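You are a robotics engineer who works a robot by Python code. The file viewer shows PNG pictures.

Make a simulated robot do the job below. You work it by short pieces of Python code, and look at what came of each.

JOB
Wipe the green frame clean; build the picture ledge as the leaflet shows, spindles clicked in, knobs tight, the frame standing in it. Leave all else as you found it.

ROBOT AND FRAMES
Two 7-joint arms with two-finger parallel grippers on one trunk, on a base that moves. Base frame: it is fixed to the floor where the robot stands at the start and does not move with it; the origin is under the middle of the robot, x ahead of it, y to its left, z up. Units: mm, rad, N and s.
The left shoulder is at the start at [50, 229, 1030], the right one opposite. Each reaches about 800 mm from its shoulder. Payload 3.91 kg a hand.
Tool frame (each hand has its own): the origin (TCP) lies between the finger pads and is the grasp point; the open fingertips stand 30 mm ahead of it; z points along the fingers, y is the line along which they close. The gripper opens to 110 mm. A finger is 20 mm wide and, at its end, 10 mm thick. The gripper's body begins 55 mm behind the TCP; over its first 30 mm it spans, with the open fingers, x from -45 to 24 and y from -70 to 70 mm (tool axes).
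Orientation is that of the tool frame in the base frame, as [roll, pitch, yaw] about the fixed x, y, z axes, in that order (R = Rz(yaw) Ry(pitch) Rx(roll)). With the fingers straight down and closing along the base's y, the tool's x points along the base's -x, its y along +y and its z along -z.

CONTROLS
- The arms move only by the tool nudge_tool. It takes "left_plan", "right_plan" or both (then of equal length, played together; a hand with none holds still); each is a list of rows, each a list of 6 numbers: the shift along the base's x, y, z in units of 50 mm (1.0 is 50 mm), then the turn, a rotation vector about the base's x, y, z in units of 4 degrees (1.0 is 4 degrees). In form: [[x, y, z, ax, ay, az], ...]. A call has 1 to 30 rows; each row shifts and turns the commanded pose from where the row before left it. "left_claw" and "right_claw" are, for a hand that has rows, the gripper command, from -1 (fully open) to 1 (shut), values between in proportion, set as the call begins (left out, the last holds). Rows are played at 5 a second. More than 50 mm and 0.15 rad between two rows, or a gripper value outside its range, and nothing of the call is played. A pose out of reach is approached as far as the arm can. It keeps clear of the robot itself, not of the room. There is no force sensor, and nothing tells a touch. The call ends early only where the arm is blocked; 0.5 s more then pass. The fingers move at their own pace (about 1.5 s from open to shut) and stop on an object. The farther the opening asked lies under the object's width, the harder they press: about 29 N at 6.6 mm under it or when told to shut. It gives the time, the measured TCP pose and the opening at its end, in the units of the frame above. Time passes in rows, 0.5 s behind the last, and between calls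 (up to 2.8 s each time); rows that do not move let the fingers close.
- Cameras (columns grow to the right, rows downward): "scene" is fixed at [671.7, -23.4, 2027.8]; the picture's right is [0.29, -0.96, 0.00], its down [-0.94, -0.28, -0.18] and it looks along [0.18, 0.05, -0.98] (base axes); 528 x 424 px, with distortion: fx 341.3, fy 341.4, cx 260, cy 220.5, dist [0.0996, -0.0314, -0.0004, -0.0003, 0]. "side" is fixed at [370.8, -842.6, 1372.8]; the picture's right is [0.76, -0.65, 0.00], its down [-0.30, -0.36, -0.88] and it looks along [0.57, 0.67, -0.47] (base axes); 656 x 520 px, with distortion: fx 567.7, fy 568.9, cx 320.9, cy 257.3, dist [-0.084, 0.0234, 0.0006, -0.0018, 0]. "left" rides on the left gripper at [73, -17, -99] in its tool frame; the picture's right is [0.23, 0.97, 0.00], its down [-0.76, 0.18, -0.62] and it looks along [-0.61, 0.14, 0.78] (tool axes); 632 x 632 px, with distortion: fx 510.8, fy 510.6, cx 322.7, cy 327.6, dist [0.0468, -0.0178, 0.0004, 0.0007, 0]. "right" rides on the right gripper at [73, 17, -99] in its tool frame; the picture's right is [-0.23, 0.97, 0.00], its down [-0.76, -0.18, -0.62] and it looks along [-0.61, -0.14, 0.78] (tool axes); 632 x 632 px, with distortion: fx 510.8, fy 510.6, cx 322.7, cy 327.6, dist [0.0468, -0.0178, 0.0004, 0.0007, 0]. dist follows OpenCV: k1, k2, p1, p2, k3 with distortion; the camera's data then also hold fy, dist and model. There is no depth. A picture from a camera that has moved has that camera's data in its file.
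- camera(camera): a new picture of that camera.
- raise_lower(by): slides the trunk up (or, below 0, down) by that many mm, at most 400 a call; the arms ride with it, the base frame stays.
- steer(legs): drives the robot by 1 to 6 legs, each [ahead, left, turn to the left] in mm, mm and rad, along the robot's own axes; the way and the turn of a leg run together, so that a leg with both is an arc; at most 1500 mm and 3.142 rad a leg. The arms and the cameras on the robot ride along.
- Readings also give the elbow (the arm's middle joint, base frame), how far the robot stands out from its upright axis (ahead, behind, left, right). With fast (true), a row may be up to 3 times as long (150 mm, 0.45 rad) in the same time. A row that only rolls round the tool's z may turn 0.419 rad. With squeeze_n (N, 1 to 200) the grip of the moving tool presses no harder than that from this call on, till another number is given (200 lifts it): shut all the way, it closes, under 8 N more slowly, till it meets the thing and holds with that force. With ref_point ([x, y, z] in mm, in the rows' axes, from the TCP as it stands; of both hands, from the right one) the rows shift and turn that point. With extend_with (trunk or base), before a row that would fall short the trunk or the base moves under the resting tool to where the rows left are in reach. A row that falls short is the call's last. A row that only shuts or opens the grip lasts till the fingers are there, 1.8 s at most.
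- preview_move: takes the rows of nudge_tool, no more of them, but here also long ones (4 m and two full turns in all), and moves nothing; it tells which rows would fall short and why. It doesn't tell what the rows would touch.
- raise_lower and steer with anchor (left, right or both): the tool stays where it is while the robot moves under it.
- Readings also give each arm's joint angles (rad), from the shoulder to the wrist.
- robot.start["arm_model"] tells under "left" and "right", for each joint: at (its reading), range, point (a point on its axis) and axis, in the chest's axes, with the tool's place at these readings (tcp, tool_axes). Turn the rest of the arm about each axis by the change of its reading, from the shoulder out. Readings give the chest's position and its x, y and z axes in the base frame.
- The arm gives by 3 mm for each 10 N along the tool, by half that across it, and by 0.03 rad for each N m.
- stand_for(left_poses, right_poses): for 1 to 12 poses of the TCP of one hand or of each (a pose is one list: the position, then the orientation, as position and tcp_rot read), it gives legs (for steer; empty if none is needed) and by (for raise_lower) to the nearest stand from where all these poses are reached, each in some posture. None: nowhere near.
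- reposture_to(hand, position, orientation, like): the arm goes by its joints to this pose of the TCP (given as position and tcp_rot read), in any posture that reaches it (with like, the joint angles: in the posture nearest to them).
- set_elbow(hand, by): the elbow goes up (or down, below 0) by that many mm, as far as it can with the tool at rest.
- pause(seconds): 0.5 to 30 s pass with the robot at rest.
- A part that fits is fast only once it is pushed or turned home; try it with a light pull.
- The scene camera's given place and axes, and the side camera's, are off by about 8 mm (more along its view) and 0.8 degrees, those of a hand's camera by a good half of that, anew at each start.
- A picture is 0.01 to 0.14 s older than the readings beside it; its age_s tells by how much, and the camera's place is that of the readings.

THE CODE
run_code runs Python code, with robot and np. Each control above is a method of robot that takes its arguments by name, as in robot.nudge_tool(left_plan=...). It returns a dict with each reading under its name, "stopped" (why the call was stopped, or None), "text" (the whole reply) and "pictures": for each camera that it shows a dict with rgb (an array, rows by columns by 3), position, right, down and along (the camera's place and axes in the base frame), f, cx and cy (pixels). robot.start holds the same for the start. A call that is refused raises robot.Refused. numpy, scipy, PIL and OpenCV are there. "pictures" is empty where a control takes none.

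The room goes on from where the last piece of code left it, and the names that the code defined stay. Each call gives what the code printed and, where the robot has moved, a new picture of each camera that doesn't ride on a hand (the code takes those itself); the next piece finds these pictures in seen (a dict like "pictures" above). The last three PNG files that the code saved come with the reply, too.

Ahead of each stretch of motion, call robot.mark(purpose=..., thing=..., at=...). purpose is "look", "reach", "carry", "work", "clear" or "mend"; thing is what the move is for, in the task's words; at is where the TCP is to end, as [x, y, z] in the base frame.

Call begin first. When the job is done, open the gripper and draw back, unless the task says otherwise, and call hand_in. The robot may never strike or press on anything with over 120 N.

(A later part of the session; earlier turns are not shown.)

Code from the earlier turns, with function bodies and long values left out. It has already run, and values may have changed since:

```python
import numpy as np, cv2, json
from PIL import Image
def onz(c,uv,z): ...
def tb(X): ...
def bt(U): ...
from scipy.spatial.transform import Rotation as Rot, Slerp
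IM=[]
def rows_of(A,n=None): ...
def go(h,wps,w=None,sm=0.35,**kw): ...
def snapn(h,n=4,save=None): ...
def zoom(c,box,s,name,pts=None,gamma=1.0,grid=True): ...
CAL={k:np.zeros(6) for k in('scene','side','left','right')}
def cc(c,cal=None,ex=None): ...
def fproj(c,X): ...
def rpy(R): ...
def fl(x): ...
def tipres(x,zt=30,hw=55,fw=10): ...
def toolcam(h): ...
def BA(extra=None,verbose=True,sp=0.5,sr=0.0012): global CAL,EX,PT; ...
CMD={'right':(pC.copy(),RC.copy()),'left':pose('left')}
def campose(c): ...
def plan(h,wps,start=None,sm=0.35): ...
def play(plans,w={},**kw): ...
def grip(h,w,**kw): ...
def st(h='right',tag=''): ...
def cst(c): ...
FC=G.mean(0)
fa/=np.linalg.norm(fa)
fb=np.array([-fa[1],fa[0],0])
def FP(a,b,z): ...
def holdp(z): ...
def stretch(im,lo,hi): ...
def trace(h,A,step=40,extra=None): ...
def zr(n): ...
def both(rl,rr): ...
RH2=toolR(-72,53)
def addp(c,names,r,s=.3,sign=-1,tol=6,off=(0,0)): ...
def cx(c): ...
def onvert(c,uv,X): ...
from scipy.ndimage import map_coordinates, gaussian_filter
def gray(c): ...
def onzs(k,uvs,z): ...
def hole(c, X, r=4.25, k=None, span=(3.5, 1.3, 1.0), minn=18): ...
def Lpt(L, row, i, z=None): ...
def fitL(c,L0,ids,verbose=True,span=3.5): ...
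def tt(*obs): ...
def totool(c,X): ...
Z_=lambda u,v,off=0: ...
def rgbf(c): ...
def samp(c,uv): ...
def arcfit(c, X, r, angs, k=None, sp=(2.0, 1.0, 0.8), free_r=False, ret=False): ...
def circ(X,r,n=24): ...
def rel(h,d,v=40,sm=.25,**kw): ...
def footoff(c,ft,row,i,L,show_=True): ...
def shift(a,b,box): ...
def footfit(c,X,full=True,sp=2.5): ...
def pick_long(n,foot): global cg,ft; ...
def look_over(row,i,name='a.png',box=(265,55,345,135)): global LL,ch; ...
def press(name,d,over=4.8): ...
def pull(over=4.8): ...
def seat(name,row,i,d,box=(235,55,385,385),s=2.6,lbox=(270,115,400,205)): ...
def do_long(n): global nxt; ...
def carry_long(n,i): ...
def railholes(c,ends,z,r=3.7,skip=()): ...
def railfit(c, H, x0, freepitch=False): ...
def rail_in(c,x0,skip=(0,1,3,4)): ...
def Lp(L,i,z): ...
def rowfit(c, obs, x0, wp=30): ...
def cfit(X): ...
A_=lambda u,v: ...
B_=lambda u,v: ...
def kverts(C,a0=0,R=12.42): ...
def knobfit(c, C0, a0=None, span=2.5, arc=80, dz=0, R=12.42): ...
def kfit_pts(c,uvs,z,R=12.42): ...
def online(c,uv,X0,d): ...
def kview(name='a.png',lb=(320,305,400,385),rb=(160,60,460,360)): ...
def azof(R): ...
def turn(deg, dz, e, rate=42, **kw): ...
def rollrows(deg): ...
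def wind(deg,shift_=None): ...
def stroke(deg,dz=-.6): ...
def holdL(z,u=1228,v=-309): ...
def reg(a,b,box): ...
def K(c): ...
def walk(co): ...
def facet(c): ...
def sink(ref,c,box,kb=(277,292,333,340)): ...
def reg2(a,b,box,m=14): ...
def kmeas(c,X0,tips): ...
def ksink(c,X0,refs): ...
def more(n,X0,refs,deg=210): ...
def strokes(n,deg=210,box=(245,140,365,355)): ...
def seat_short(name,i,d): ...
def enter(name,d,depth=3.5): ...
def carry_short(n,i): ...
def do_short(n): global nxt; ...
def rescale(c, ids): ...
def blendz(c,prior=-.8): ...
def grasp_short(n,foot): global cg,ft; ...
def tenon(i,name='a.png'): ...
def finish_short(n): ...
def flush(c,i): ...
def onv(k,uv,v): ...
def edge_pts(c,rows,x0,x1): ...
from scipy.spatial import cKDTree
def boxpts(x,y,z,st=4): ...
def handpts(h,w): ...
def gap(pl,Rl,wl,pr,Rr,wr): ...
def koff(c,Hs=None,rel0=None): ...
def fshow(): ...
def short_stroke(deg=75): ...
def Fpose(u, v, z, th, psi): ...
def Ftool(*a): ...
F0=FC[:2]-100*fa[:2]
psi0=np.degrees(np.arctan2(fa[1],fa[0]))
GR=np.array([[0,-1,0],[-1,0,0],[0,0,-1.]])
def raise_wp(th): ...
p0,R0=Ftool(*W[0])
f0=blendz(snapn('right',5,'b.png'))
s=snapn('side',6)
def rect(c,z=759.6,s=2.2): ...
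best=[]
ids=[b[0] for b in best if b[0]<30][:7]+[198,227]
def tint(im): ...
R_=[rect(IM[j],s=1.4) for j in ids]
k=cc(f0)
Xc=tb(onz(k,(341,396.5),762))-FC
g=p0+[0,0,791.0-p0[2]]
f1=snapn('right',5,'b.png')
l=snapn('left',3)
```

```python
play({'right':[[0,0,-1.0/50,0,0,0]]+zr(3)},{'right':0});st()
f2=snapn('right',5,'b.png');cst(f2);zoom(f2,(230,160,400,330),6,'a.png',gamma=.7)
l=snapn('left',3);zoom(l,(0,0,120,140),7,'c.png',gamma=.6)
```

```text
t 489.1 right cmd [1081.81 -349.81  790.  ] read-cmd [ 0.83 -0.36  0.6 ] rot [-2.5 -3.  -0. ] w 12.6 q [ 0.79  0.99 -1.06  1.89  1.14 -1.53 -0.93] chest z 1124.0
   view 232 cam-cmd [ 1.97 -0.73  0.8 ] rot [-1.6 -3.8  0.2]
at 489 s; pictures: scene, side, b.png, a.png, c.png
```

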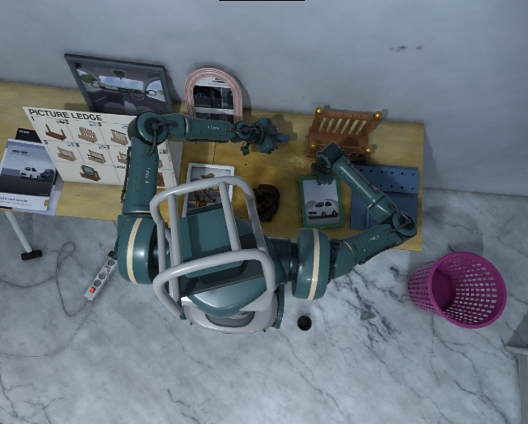

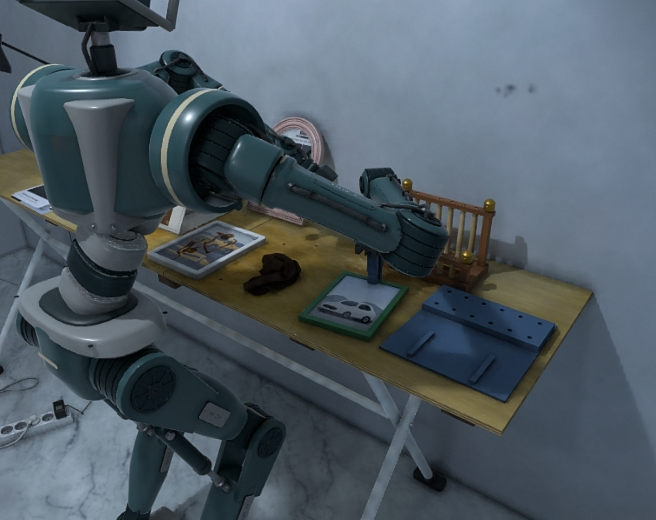

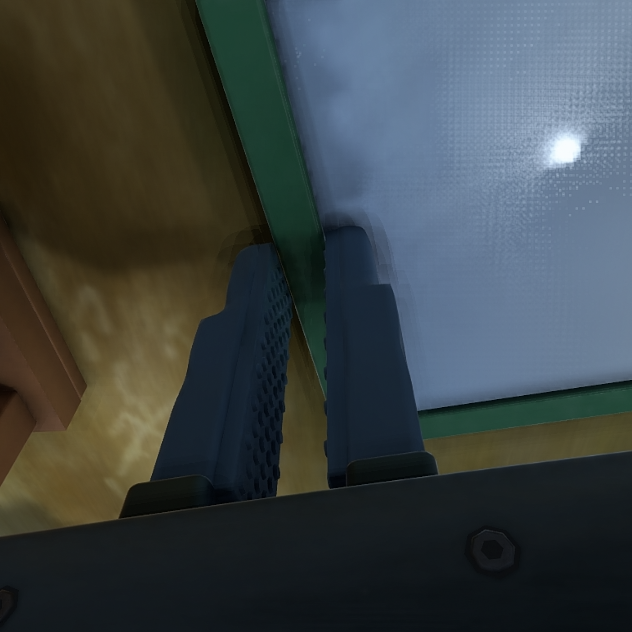

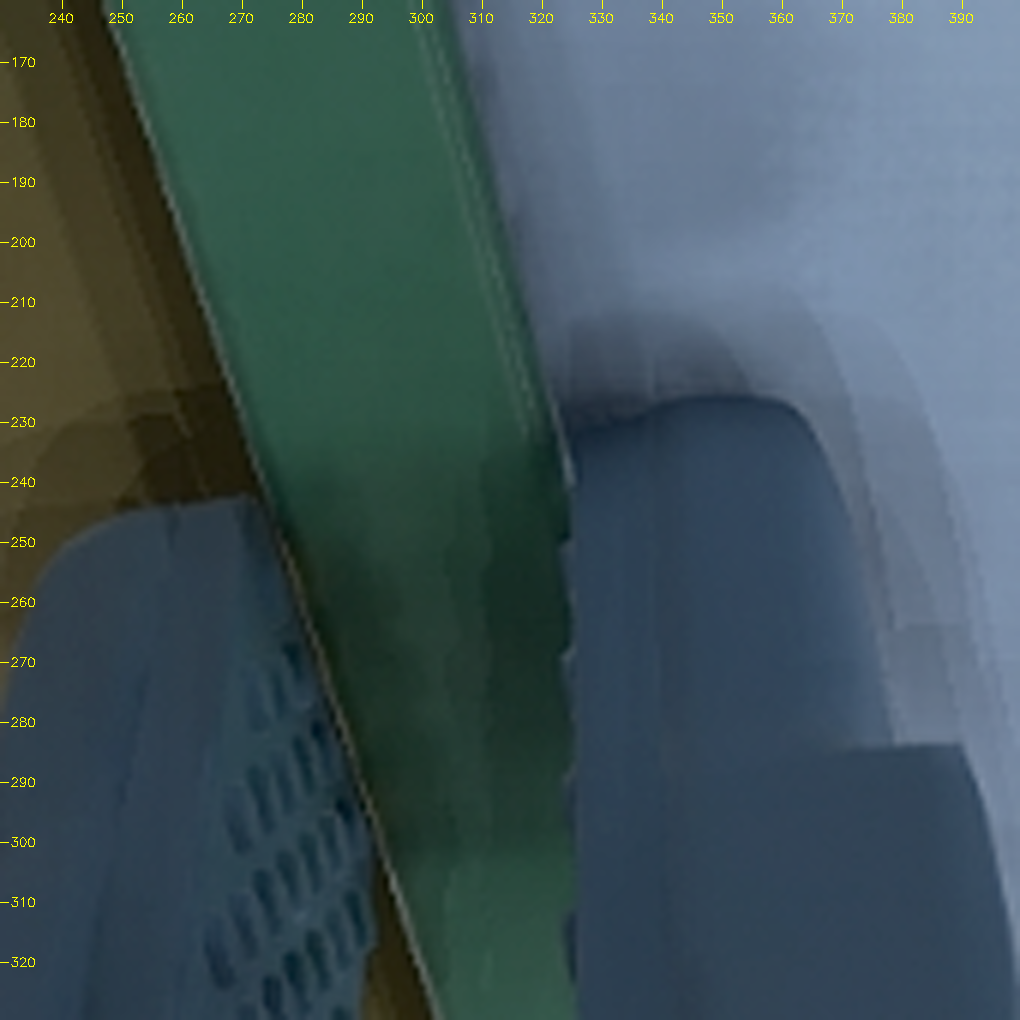

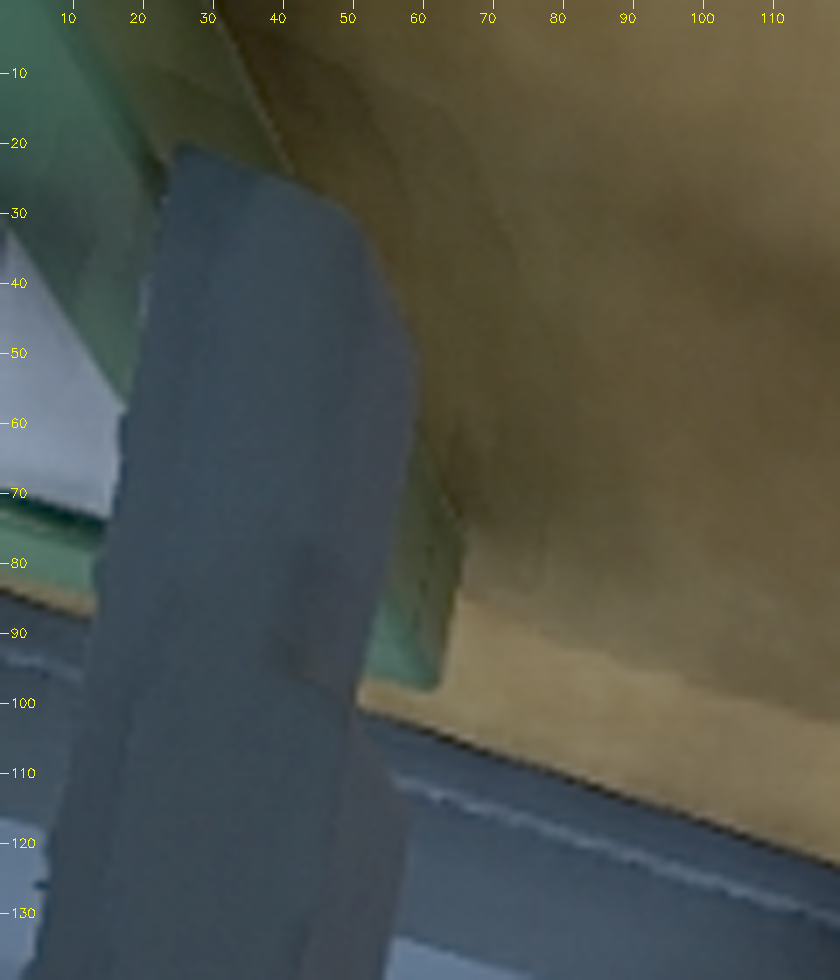

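```python
GP=np.array([193.75,0,42.2])
def raise_wp(th):
    x=th/70;s=200*(1-np.cos(np.radians(th)))+80*(1-(1-x)**1.5)*min(1,th/14)
    return (F0[0]+s,F0[1]-6*x,748.5,th,psi0*(1-.8*x))
robot.mark(purpose='carry',thing='green frame',at=fl(Ftool(1227,-411.3,767.8,76,-.3)[0]))
go('right',[Ftool(*raise_wp(t))+(30,9) for t in (0,2,4,6)],sm=.3);st()
f3=snapn('right',5,'b.png');cst(f3)
def blend2(a,b,box=(180,0,632,460),s=2):
    A_=cv2.cvtColor(a['rgb'],cv2.COLOR_RGB2GRAY);B_=cv2.cvtColor(b['rgb'],cv2.COLOR_RGB2GRAY)
    return zoom(np.dstack([A_,B_,B_]),box,s,None,gamma=.6)
def fedges(c):
    g=c['rgb'].astype(np.float32);gr=gaussian_filter(g[...,1]-(g[...,0]+g[...,2])/2,.7);out=[]
    for r,x0,x1 in ((10,185,290),(110,215,315),(200,240,335)):
        p_=gr[r-2:r+3,x0:x1].mean(0);lum=gaussian_filter(g[r-2:r+3,x0:x1,2].mean(0),.7);d_=np.gradient(lum);i=int(np.argmax(d_));w_=np.clip(d_[i-2:i+3],0,None);out.append(round(float(x0+i+w_@np.arange(-2,3)/w_.sum()),2))
    for x_ in (450,540,620):
        lum=gaussian_filter(g[350:440,x_-2:x_+3,2].mean(1),.7);d_=-np.gradient(lum);i=int(np.argmax(d_));w_=np.clip(d_[i-2:i+3],0,None);out.append(round(float(350+i+w_@np.arange(-2,3)/w_.sum()),2))
    return out
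print(fedges(f2),fedges(f3))
Image.fromarray(blend2(f2,f3)).save('a.png')
l=snapn('left',3);zoom(l,(0,0,160,200),5,'c.png',gamma=.6)
```

```text
t 490.7 right cmd [1082.13 -353.24  810.72] read-cmd [ 0.5   0.11 -0.22] rot [-0.   0.1  6. ] w 12.6 q [ 0.77  1.06 -1.03  1.99  1.1  -1.47 -0.9 ] chest z 1123.9
   view 234 cam-cmd [ 1.27 -0.45 -1.24] rot [-1.6 -3.4  6.4]
[197.85, 230.23, 259.34, 405.49, 392.35, 380.92] [197.8, 229.99, 259.42, 405.71, 392.87, 381.57]
at 491 s; pictures: scene, side, b.png, a.png, c.png
```

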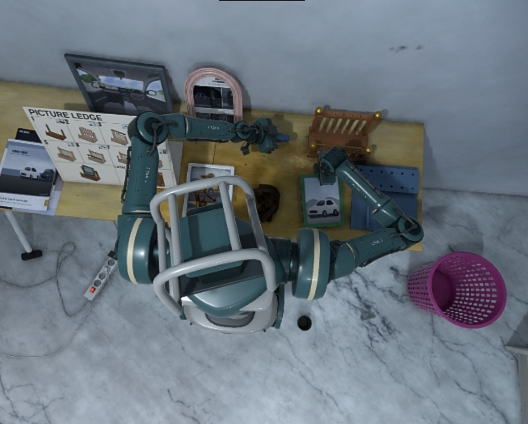

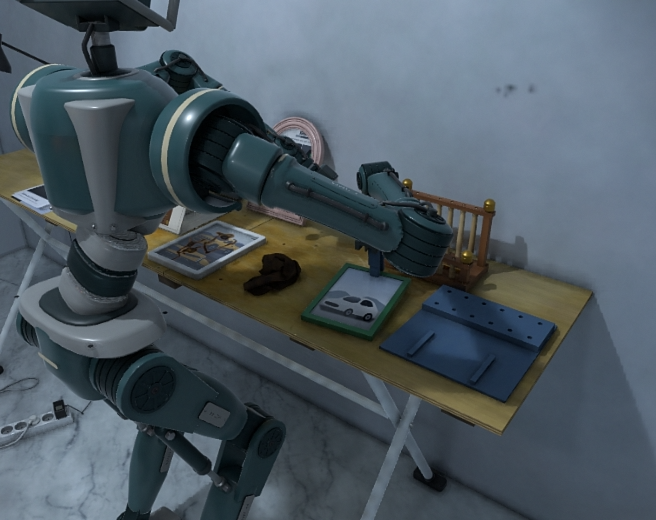

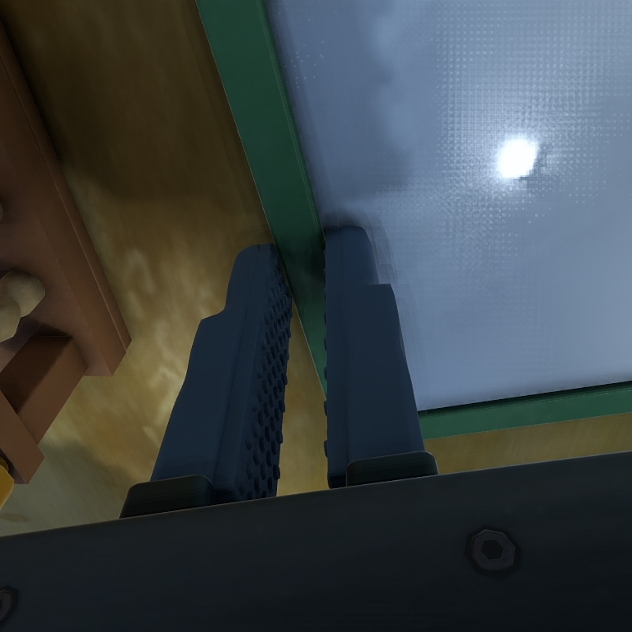

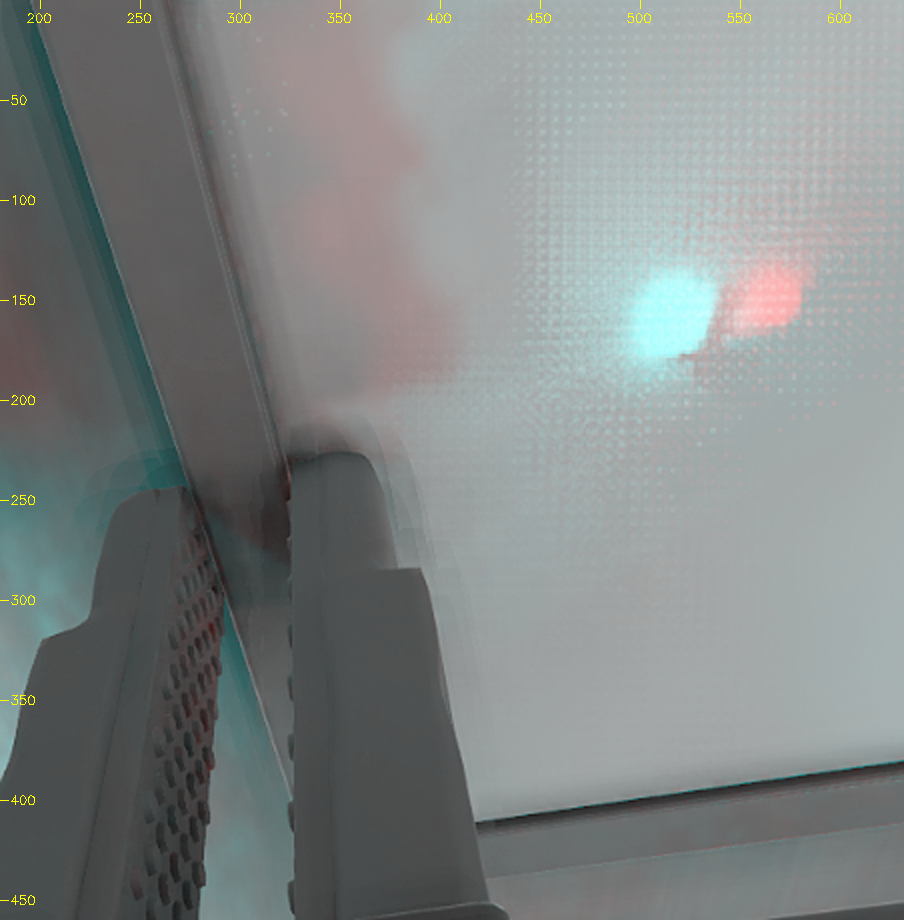

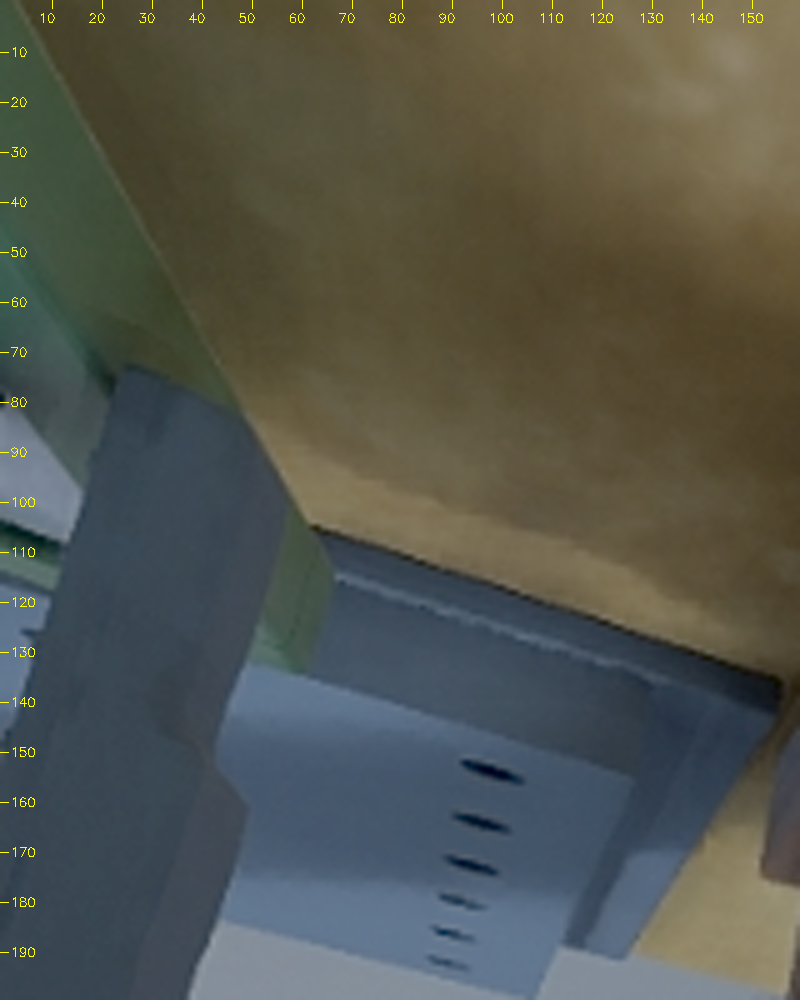

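```python
def rw(th,dz=0):
    x=list(raise_wp(th));x[2]+=dz;return x
go('right',[Ftool(*rw(t,np.interp(t,[10,35,52],[0,.6,1.5])))+(110,22) for t in np.arange(8,52.1,4)],sm=.4);st()
f4=snapn('right',4,'b.png');cst(f4);print(fedges(f2),fedges(f4))
Image.fromarray(blend2(f2,f4)).save('a.png');l=snapn('left',3,'c.png')
```

```text
t 493.7 right cmd [1122.82 -379.58  928.66] read-cmd [ 0.46  0.86 -0.96] rot [2.  0.1 2.2] w 12.6 q [ 0.61  1.42 -0.87  2.33  0.5  -0.93 -0.45] chest z 1124.0
   view 236 cam-cmd [ 0.11  0.99 -1.56] rot [-2.  -2.7  3.6]
[197.85, 230.23, 259.34, 405.49, 392.35, 380.92] [271.94, 292.27, 314.2, 404.9, 391.81, 380.19]
at 494 s; pictures: scene, side, b.png, a.png, c.png
```

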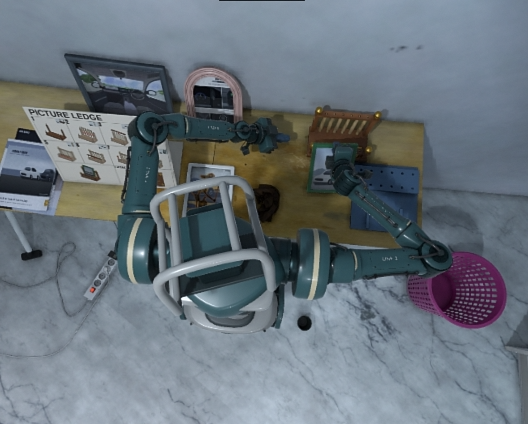

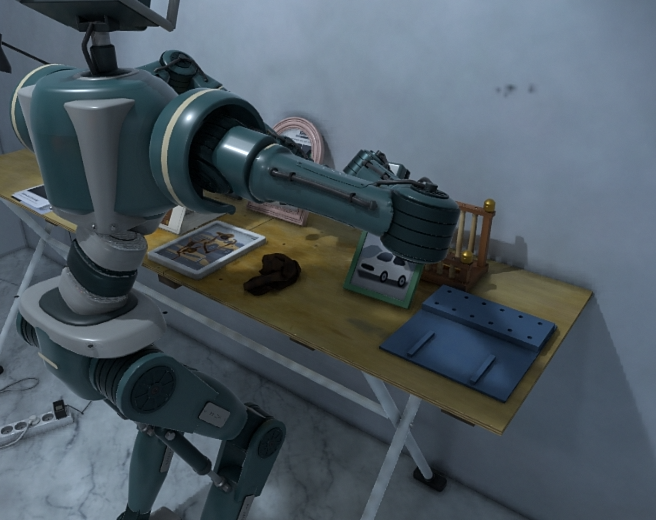

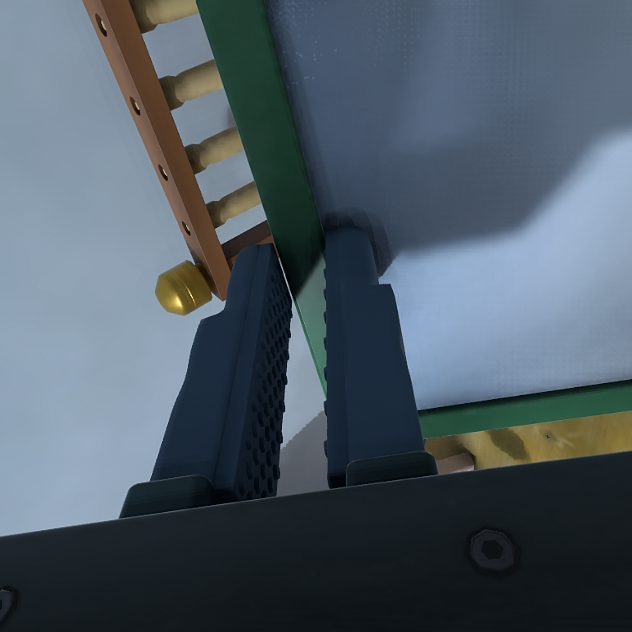

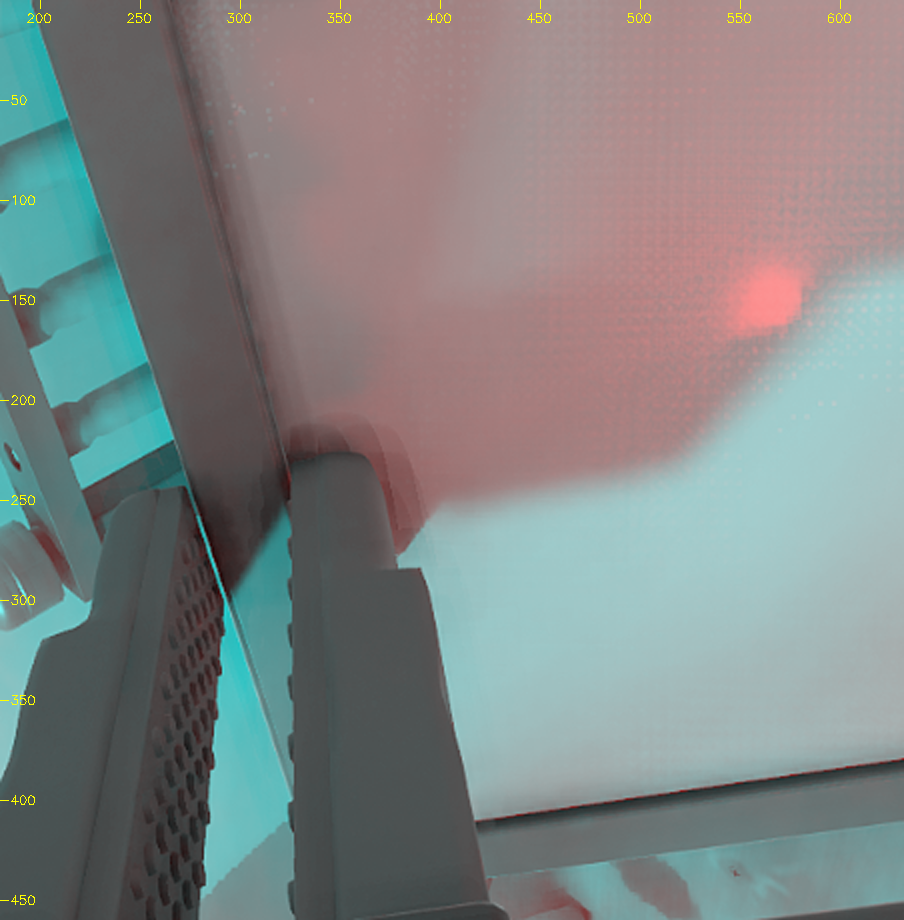

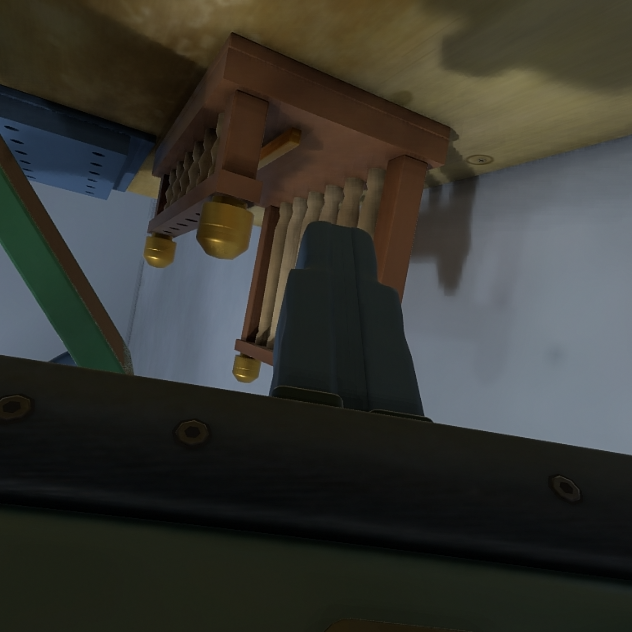

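```python
W=[rw(56,2),rw(60,3),rw(64,5),rw(68,10),(1113,-392,782,74,1.2),(1128,-401,822,79,.2),(1146,-408,850,81,-.3),(1185,-411.3,856,81,-.3),(1222,-411.3,852,81,-.3),(1230,-411.3,825,81,-.3)]
w=[Ftool(*x)+(100,20) for x in W]+[Ftool(1230,-411.3,783,81,-.3)+(55,)]
A=plan('right',w,sm=.4);rows=rows_of(A);pv=robot.preview_move(right_plan=rows_of(A,min(30,len(rows))))['text'];print(len(rows),pv[:400]);trace('right',A,60)
# clearance of the frame to the front rail and knobs along the way
Fp=boxpts((0,200),(-75,75),(0,14),4)-GP;Ft=Fp@GR
obst=np.vstack([boxpts((1170,1190),(-523,-299),(804,814),3),boxpts((1165,1285),(-522,-300),(749,768),4),boxpts((1260,1280),(-523,-299),(888,898.5),3)]+[boxpts((u-12,u+12),(v-12,v+12),(z,z+27),3) for u,z in((1180,814),(1270,898.5)) for v in(-311.4,-511.4)]);tr=cKDTree(bt(obst))
print([int(tr.query(x[:3]+Ft@Rot.from_quat(x[3:]).as_matrix().T)[0].min()) for x in A[::20]])
```

```text
21 every row is in reach
[1123. -380.  929.] [ 0.6   1.43 -0.87  2.34  0.5  -0.92 -0.44] 0.0 elb [ 767. -604. 1083.] wr [ 973. -389. 1046.] cam [1044. -480.  995.]
[1126. -383.  940.] [ 0.55  1.46 -0.87  2.36  0.27 -0.85 -0.27] 0.0 elb [ 759. -606. 1089.] wr [ 962. -391. 1036.] cam [1038. -482.  994.]
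[1127. -389.  968.] [ 0.48  1.52 -0.86  2.39 -0.08 -0.84  0.01] 0.0 elb [ 750. -608. 1102.] wr [ 947. -394. 1029.] cam [1028. -487. 1003.]
[1126. -402. 1023.] [ 0.51  1.62 -0.81  2.44 -0.16 -0.84  0.14] 0.0 elb [ 735. -610. 1132.] wr [ 940. -402. 1059.] cam [1020. -497. 1044.]
[1166. -410. 1052.] [ 0.58  1.51 -0.72  2.32  0.02 -0.8  -0.06] 0.0 elb [ 754. -608. 1104.] wr [ 979. -409. 1082.] cam [1059. -505. 1069.]
[1214. -411. 1036.] [ 0.61  1.3  -0.71  2.14  0.06 -0.76 -0.24] 0.0 elb [ 790. -595. 1056.] wr [1027. -410. 1066.] cam [1107. -506. 1053.]
[1219. -411.  998.] [ 0.53  1.26 -0.72  2.09 -0.1  -0.72 -0.16] 0.0 elb [ 791. -591. 1038.] wr [1031. -410. 1028.] cam [1111. -506. 1015.]
[1219. -411.  981.] [ 0.48  1.24 -0.73  2.07 -0.17 -0.71 -0.12] 0.0 elb [ 790. -588. 1030.] wr [1031. -410. 1011.] cam [1111. -506.  998.]
[50, 49, 48, 46, 43, 40, 39, 38, 37, 33, 26, 17, 18, 19, 19, 22, 17, 15, 14, 12, 11]
at 494 s; pictures: scene, side
```

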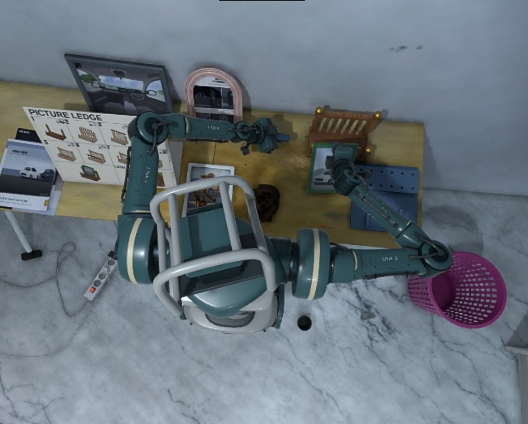

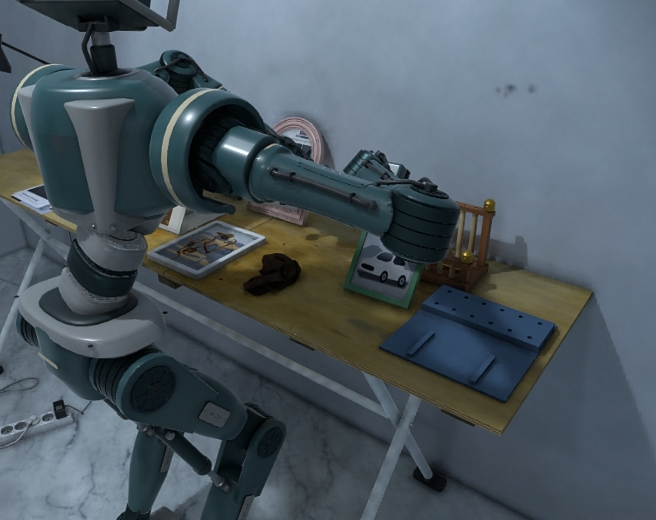

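```python
play({'right':rows});st()
f5=snapn('right',4,'b.png');cst(f5);print(fedges(f2),fedges(f5))
l5_=snapn('left',4,'c.png');kl=cc(l5_)
o,R=Fpose(1230,-411.3,783,81,-.3);P_=np.array([o+R@[0,75,0],o+R@[0,75,14],o+R@[40,75,0],o+R@[40,75,14],bt([1212.1,-321.4,774.8]),bt([1212.1,-321.4,767.8])])
zoom(l5_,(230,90,390,240),6,'a.png',pts=fproj(kl,P_),gamma=.6)
```

```text
t 498.3 right cmd [1218.63 -411.24  980.97] read-cmd [ 2.06 -0.56 -1.37] rot [2.  0.1 1.4] w 12.6 q [ 0.55  1.25 -0.81  2.07 -0.19 -0.72 -0.08] chest z 1125.2
   view 238 cam-cmd [ 0.25 -0.69 -0.86] rot [ 1.  -2.7  0.4]
[197.85, 230.23, 259.34, 405.49, 392.35, 380.92] [274.92, 299.72, 262.68, 404.17, 391.24, 379.95]
at 498 s; pictures: scene, side, b.png, c.png, a.png
```

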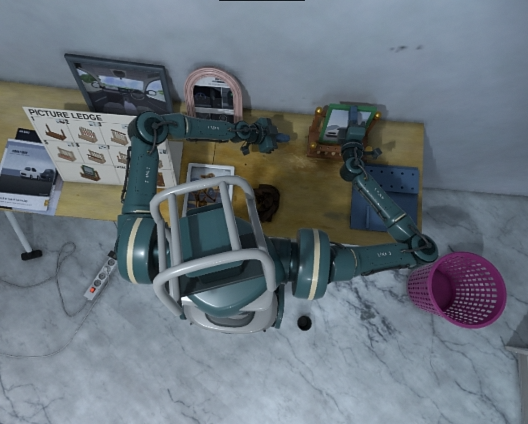

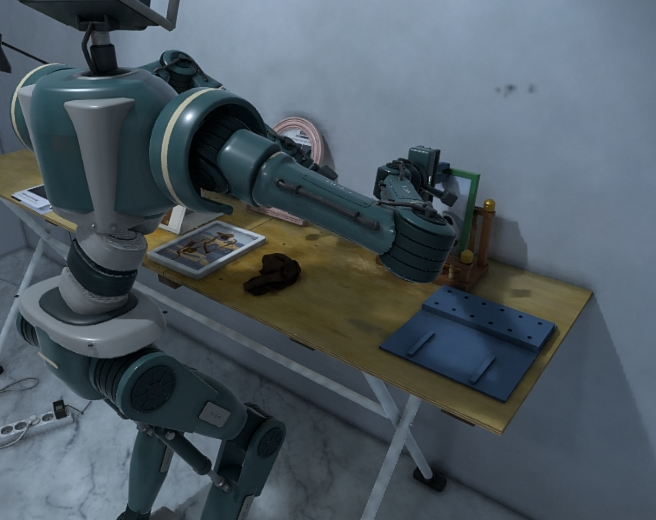

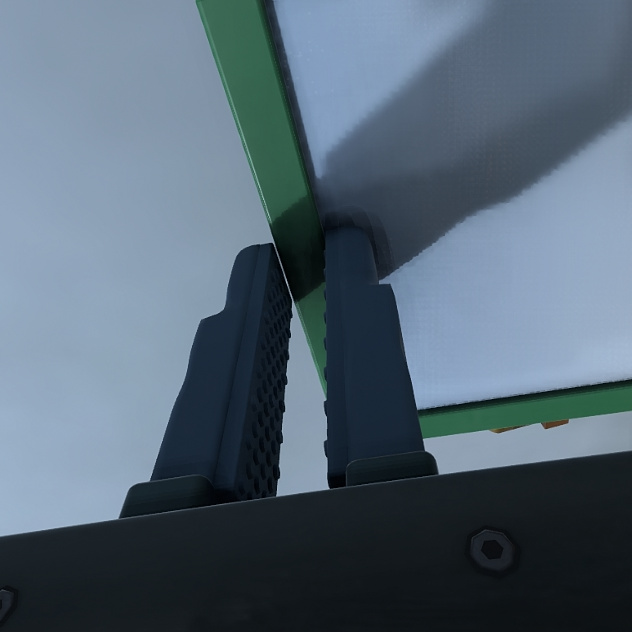

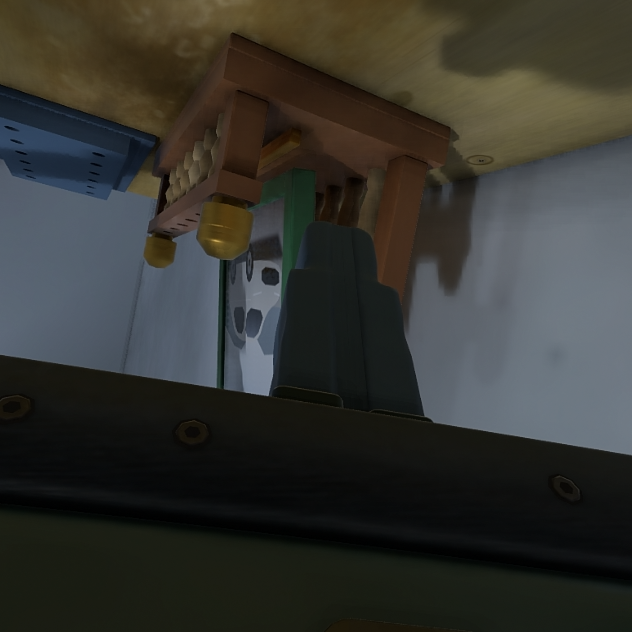

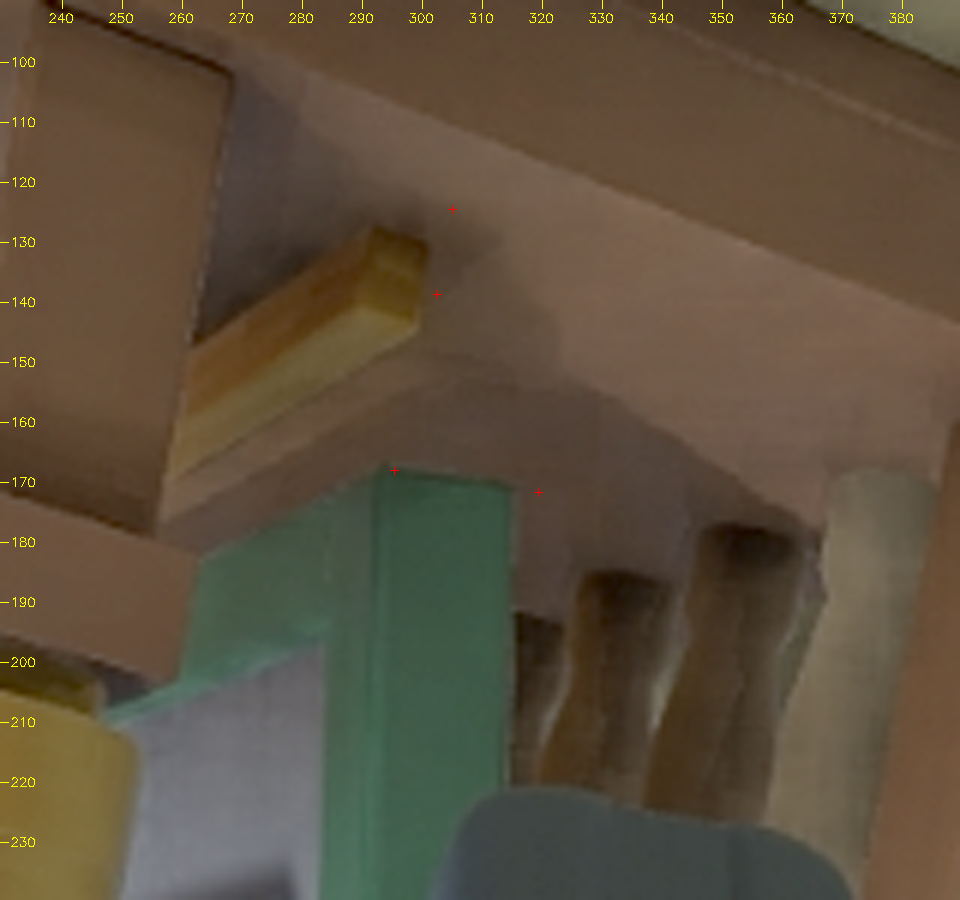

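```python
print('strip back top edge',tb(onzs(kl,[(299.7,143.5),(279,156.8),(259,169.5)],774.8)),'strip end foot',tb(onz(kl,(301,130),767.8)))
print('deck corners',tb(onzs(kl,[(222.5,80),(446,167)],767.8)),'post foot',tb(onz(kl,(268.5,102),767.8)))
print('frame front corner',onv(kl,(293,167.3),-336.6),'back corner',onv(kl,(315.5,171),-336.6),'front edge higher',onv(kl,(292,235),-336.6),'bottom front edge',onv(kl,(263,183.5),-396))
zoom(l5_,(200,20,470,200),4,'a.png',gamma=.6)
```

```text
strip back top edge [[1214.03 -329.2   774.8 ]
 [1214.57 -360.3   774.8 ]
 [1215.13 -397.19  774.8 ]] strip end foot [1213.7  -329.95  767.8 ]
deck corners [[1166.61 -307.84  767.8 ]
 [1291.45 -308.92  767.8 ]] post foot [1189.34 -311.94  767.8 ]
frame front corner [1215.41 -336.6   785.16] back corner [1228.32 -336.6   783.27] front edge higher [1221.63 -336.6   819.66] bottom front edge [1218.92 -396.    782.81]
at 498 s; pictures: a.png
```

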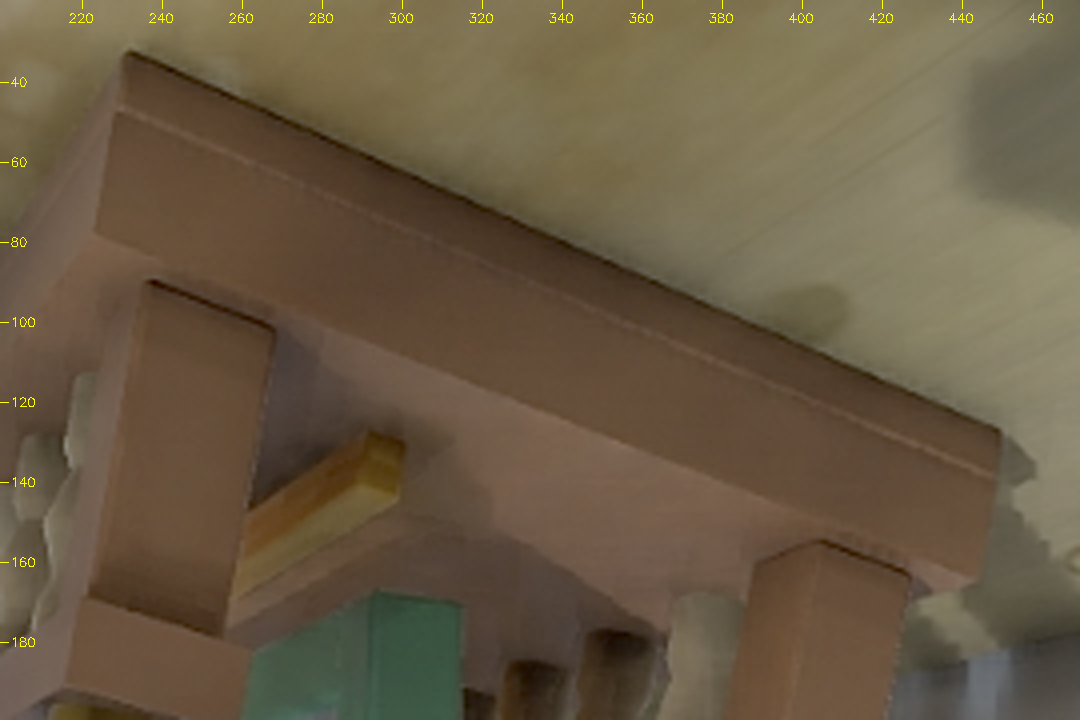

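```python
print('strip back edge, deck-corrected',tb(onzs(kl,[(299.7,143.5),(259,169.5)],778)),'deck corners',tb(onzs(kl,[(222.5,77),(443.5,165)],771)))
w=[Ftool(1228,-411.3,774,79.5,-.3)+(22,6),Ftool(1227.6,-411.3,769.4,78.5,-.3)+(10,4),Ftool(1227.6,-411.3,769.3,76.0,-.3)+(14,4)]
go('right',w,sm=.25);st()
f6=snapn('right',4,'b.png');cst(f6);print(fedges(f2)[3:],fedges(f6)[3:])
l6_=snapn('left',4);zoom(l6_,(230,90,390,240),6,'a.png',gamma=.6)
kl=cc(l6_)
```

```text
strip back edge, deck-corrected [[1210.75 -320.18  778.  ]
 [1211.81 -385.7   778.  ]] deck corners [[1164.44 -297.46  771.  ]
 [1283.11 -300.    771.  ]]
 t 500.5 right cmd [1233.53 -411.33  967.5 ] read-cmd [0.97 2.08 0.9 ] rot [-0.  -1.1  0.4] w 12.6 q [ 0.63  1.21 -0.85  2.01 -0.02 -0.72 -0.22] chest z 1125.3
   view 240 cam-cmd [ 0.42  0.24 -0.13] rot [-2.5 -4.2 -2.6]
[405.49, 392.35, 380.92] [404.8, 391.88, 380.73]
at 501 s; pictures: scene, side, b.png, a.png
```

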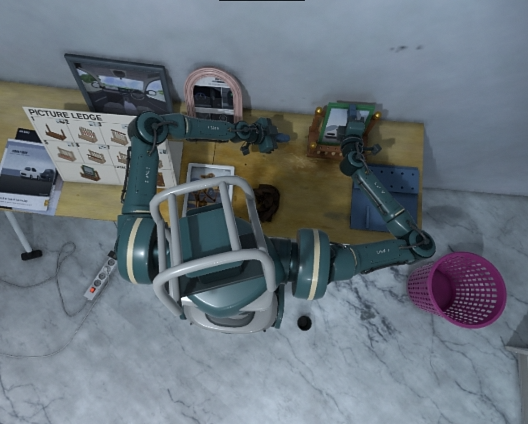

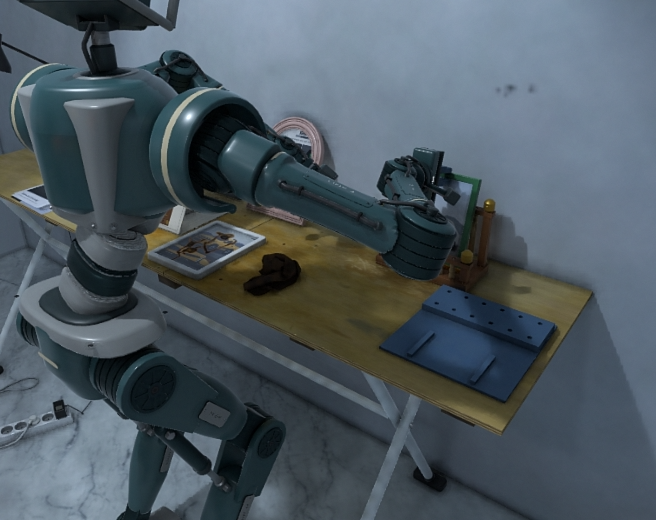

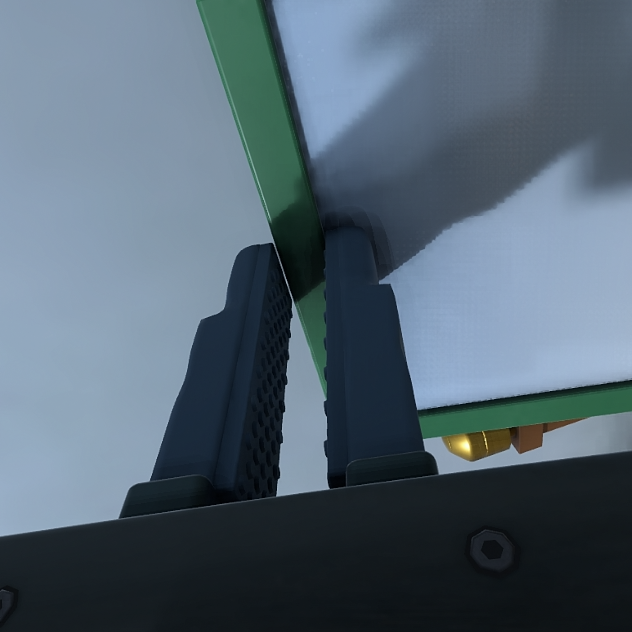

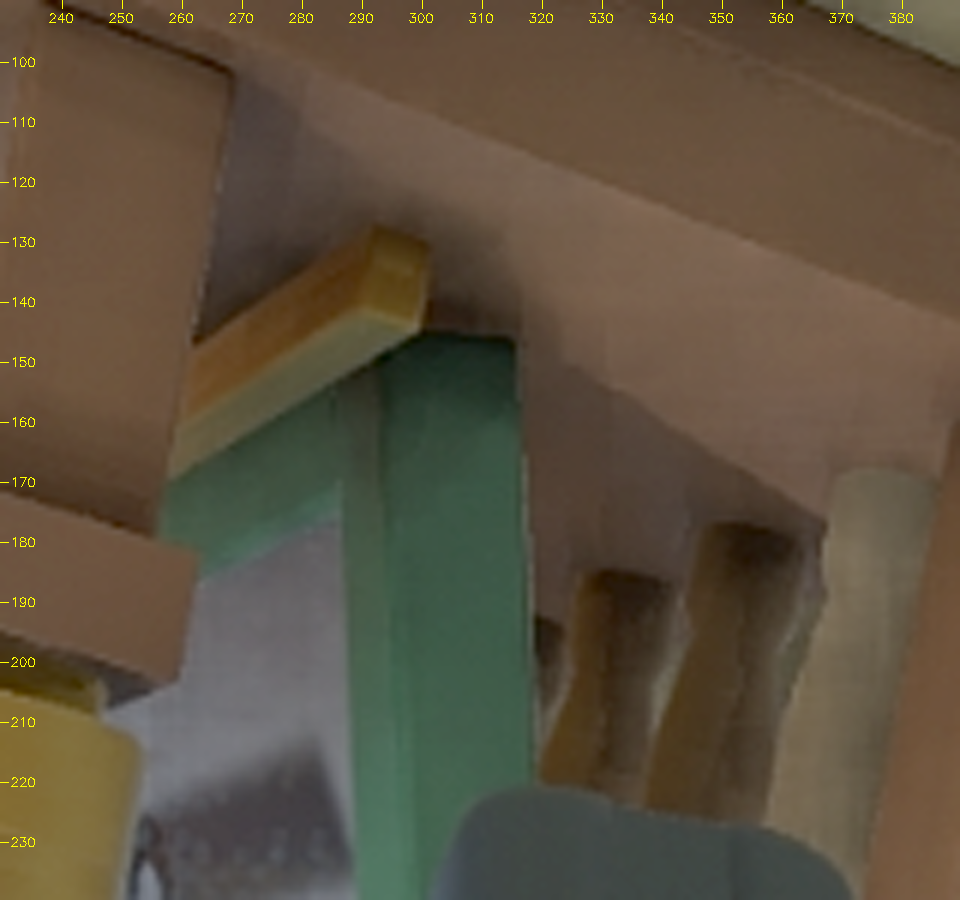

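```python
print('back corner',onv(kl,(315.5,146),-336.4),'back edge higher',onv(kl,(319,215),-336.4))
p_,R_=campose(f6);Rf=R_@GR.T;o=p_-Rf@GP;a_=tb(Rf[:,0]);o=tb(o);print('foot',o,'lean',np.degrees(np.arctan2(a_[0],a_[2])),'back face at rail height',o[0]+a_[0]*(898.5-o[2])/a_[2])
robot.mark(purpose='clear',thing='green frame',at=fl(CMD['right'][0]-25*CMD['right'][1][:,2]))
p,R=CMD['right']
go('right',[(p+[0,0,.8],None,1.6),(p+[0,0,1]-28*R[:,2],None,40)],w=26,sm=.2);st()
f7=snapn('right',4,'b.png');l7_=snapn('left',4);Image.fromarray(np.hstack([zoom(c,(220,100,360,400),3,None,gamma=.6) for c in (l6_,l7_)])).save('a.png')
```

```text
back corner [1225.55 -336.4   770.77] back edge higher [1234.73 -336.4   805.56]
foot [1228.85 -411.53  769.14] lean 13.76117631882181 back face at rail height 1260.527617941233
 t 502.6 right cmd [1206.36 -411.19  975.28] read-cmd [ 0.21  1.7  -2.68] rot [-0.  -3.1 -0.6] w 26.9 q [ 0.57  1.29 -0.83  2.12 -0.06 -0.75 -0.15] chest z 1125.2
at 503 s; pictures: scene, side, b.png, a.png
```

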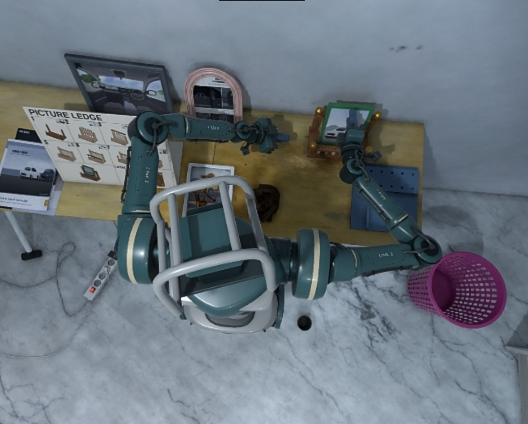

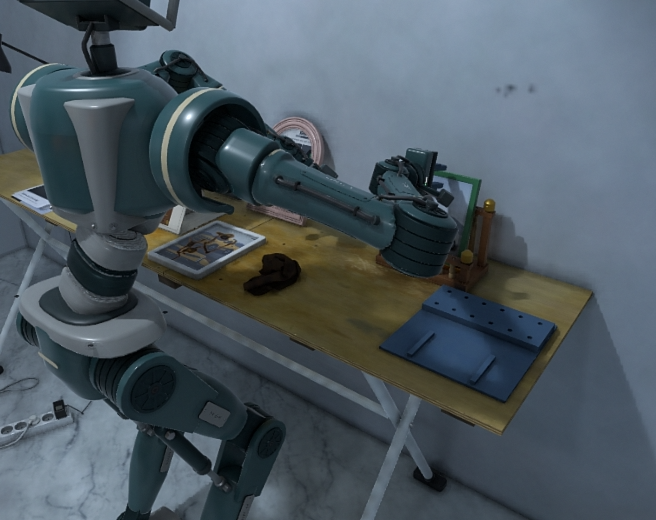

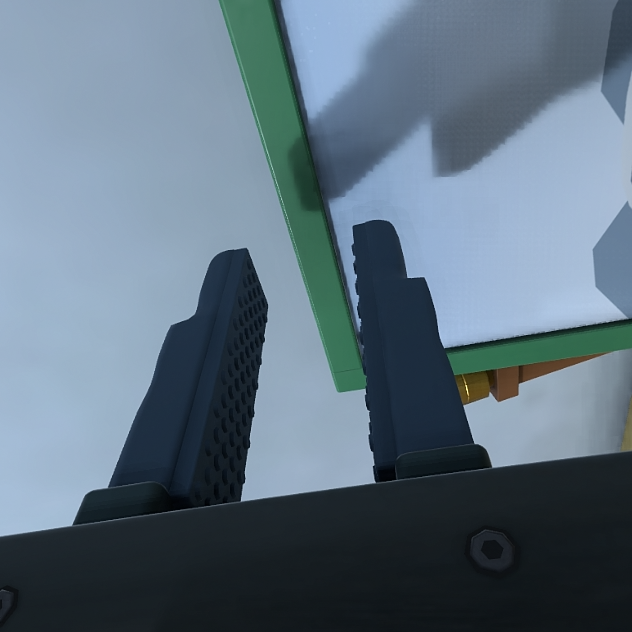

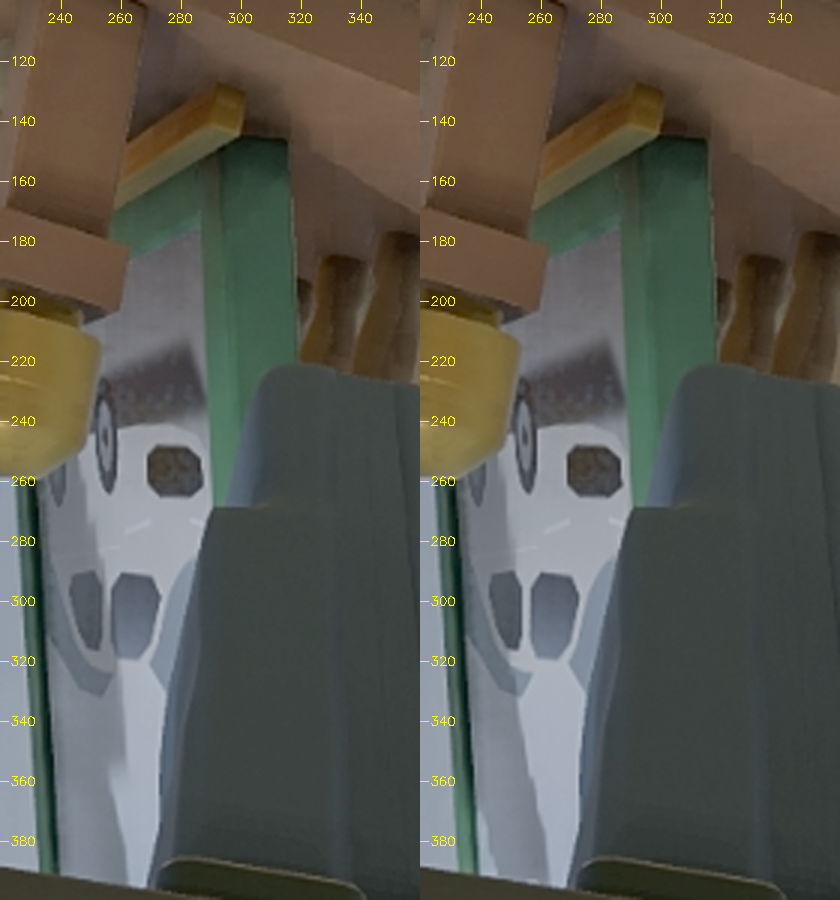

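```python
import inspect
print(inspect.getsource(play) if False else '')
print(tb(CMD['right'][0]) if isinstance(CMD['right'],(list,tuple)) else CMD['right'])
rr=rows_of(plan('right',[(bt([1140,-420,990]),None,90)]))
ll=rows_of(plan('left',[(bt([1165,-140,900]),RH2,90)]))
print(np.round(rr,2)); print(np.round(ll,2))
n=max(len(rr),len(ll))
rp=[list(map(float,r)) for r in rr]+[[0]*6]*(n-len(rr))
lp=[list(map(float,r)) for r in ll]+[[0]*6]*(n-len(ll))
pv=robot.preview_move(left_plan=lp,right_plan=rp)
print(pv['text'])
```

```text
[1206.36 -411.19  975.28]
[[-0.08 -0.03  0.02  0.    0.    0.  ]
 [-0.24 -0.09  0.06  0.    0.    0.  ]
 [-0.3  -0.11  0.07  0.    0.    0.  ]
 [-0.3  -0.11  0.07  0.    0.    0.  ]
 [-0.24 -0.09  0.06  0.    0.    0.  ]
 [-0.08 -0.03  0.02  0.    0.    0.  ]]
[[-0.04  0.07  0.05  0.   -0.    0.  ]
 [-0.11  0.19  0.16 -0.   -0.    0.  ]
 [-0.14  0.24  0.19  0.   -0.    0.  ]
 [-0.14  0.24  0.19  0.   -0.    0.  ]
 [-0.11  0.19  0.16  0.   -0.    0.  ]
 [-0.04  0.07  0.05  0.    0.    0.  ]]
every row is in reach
at 503 s; pictures: scene, side
```

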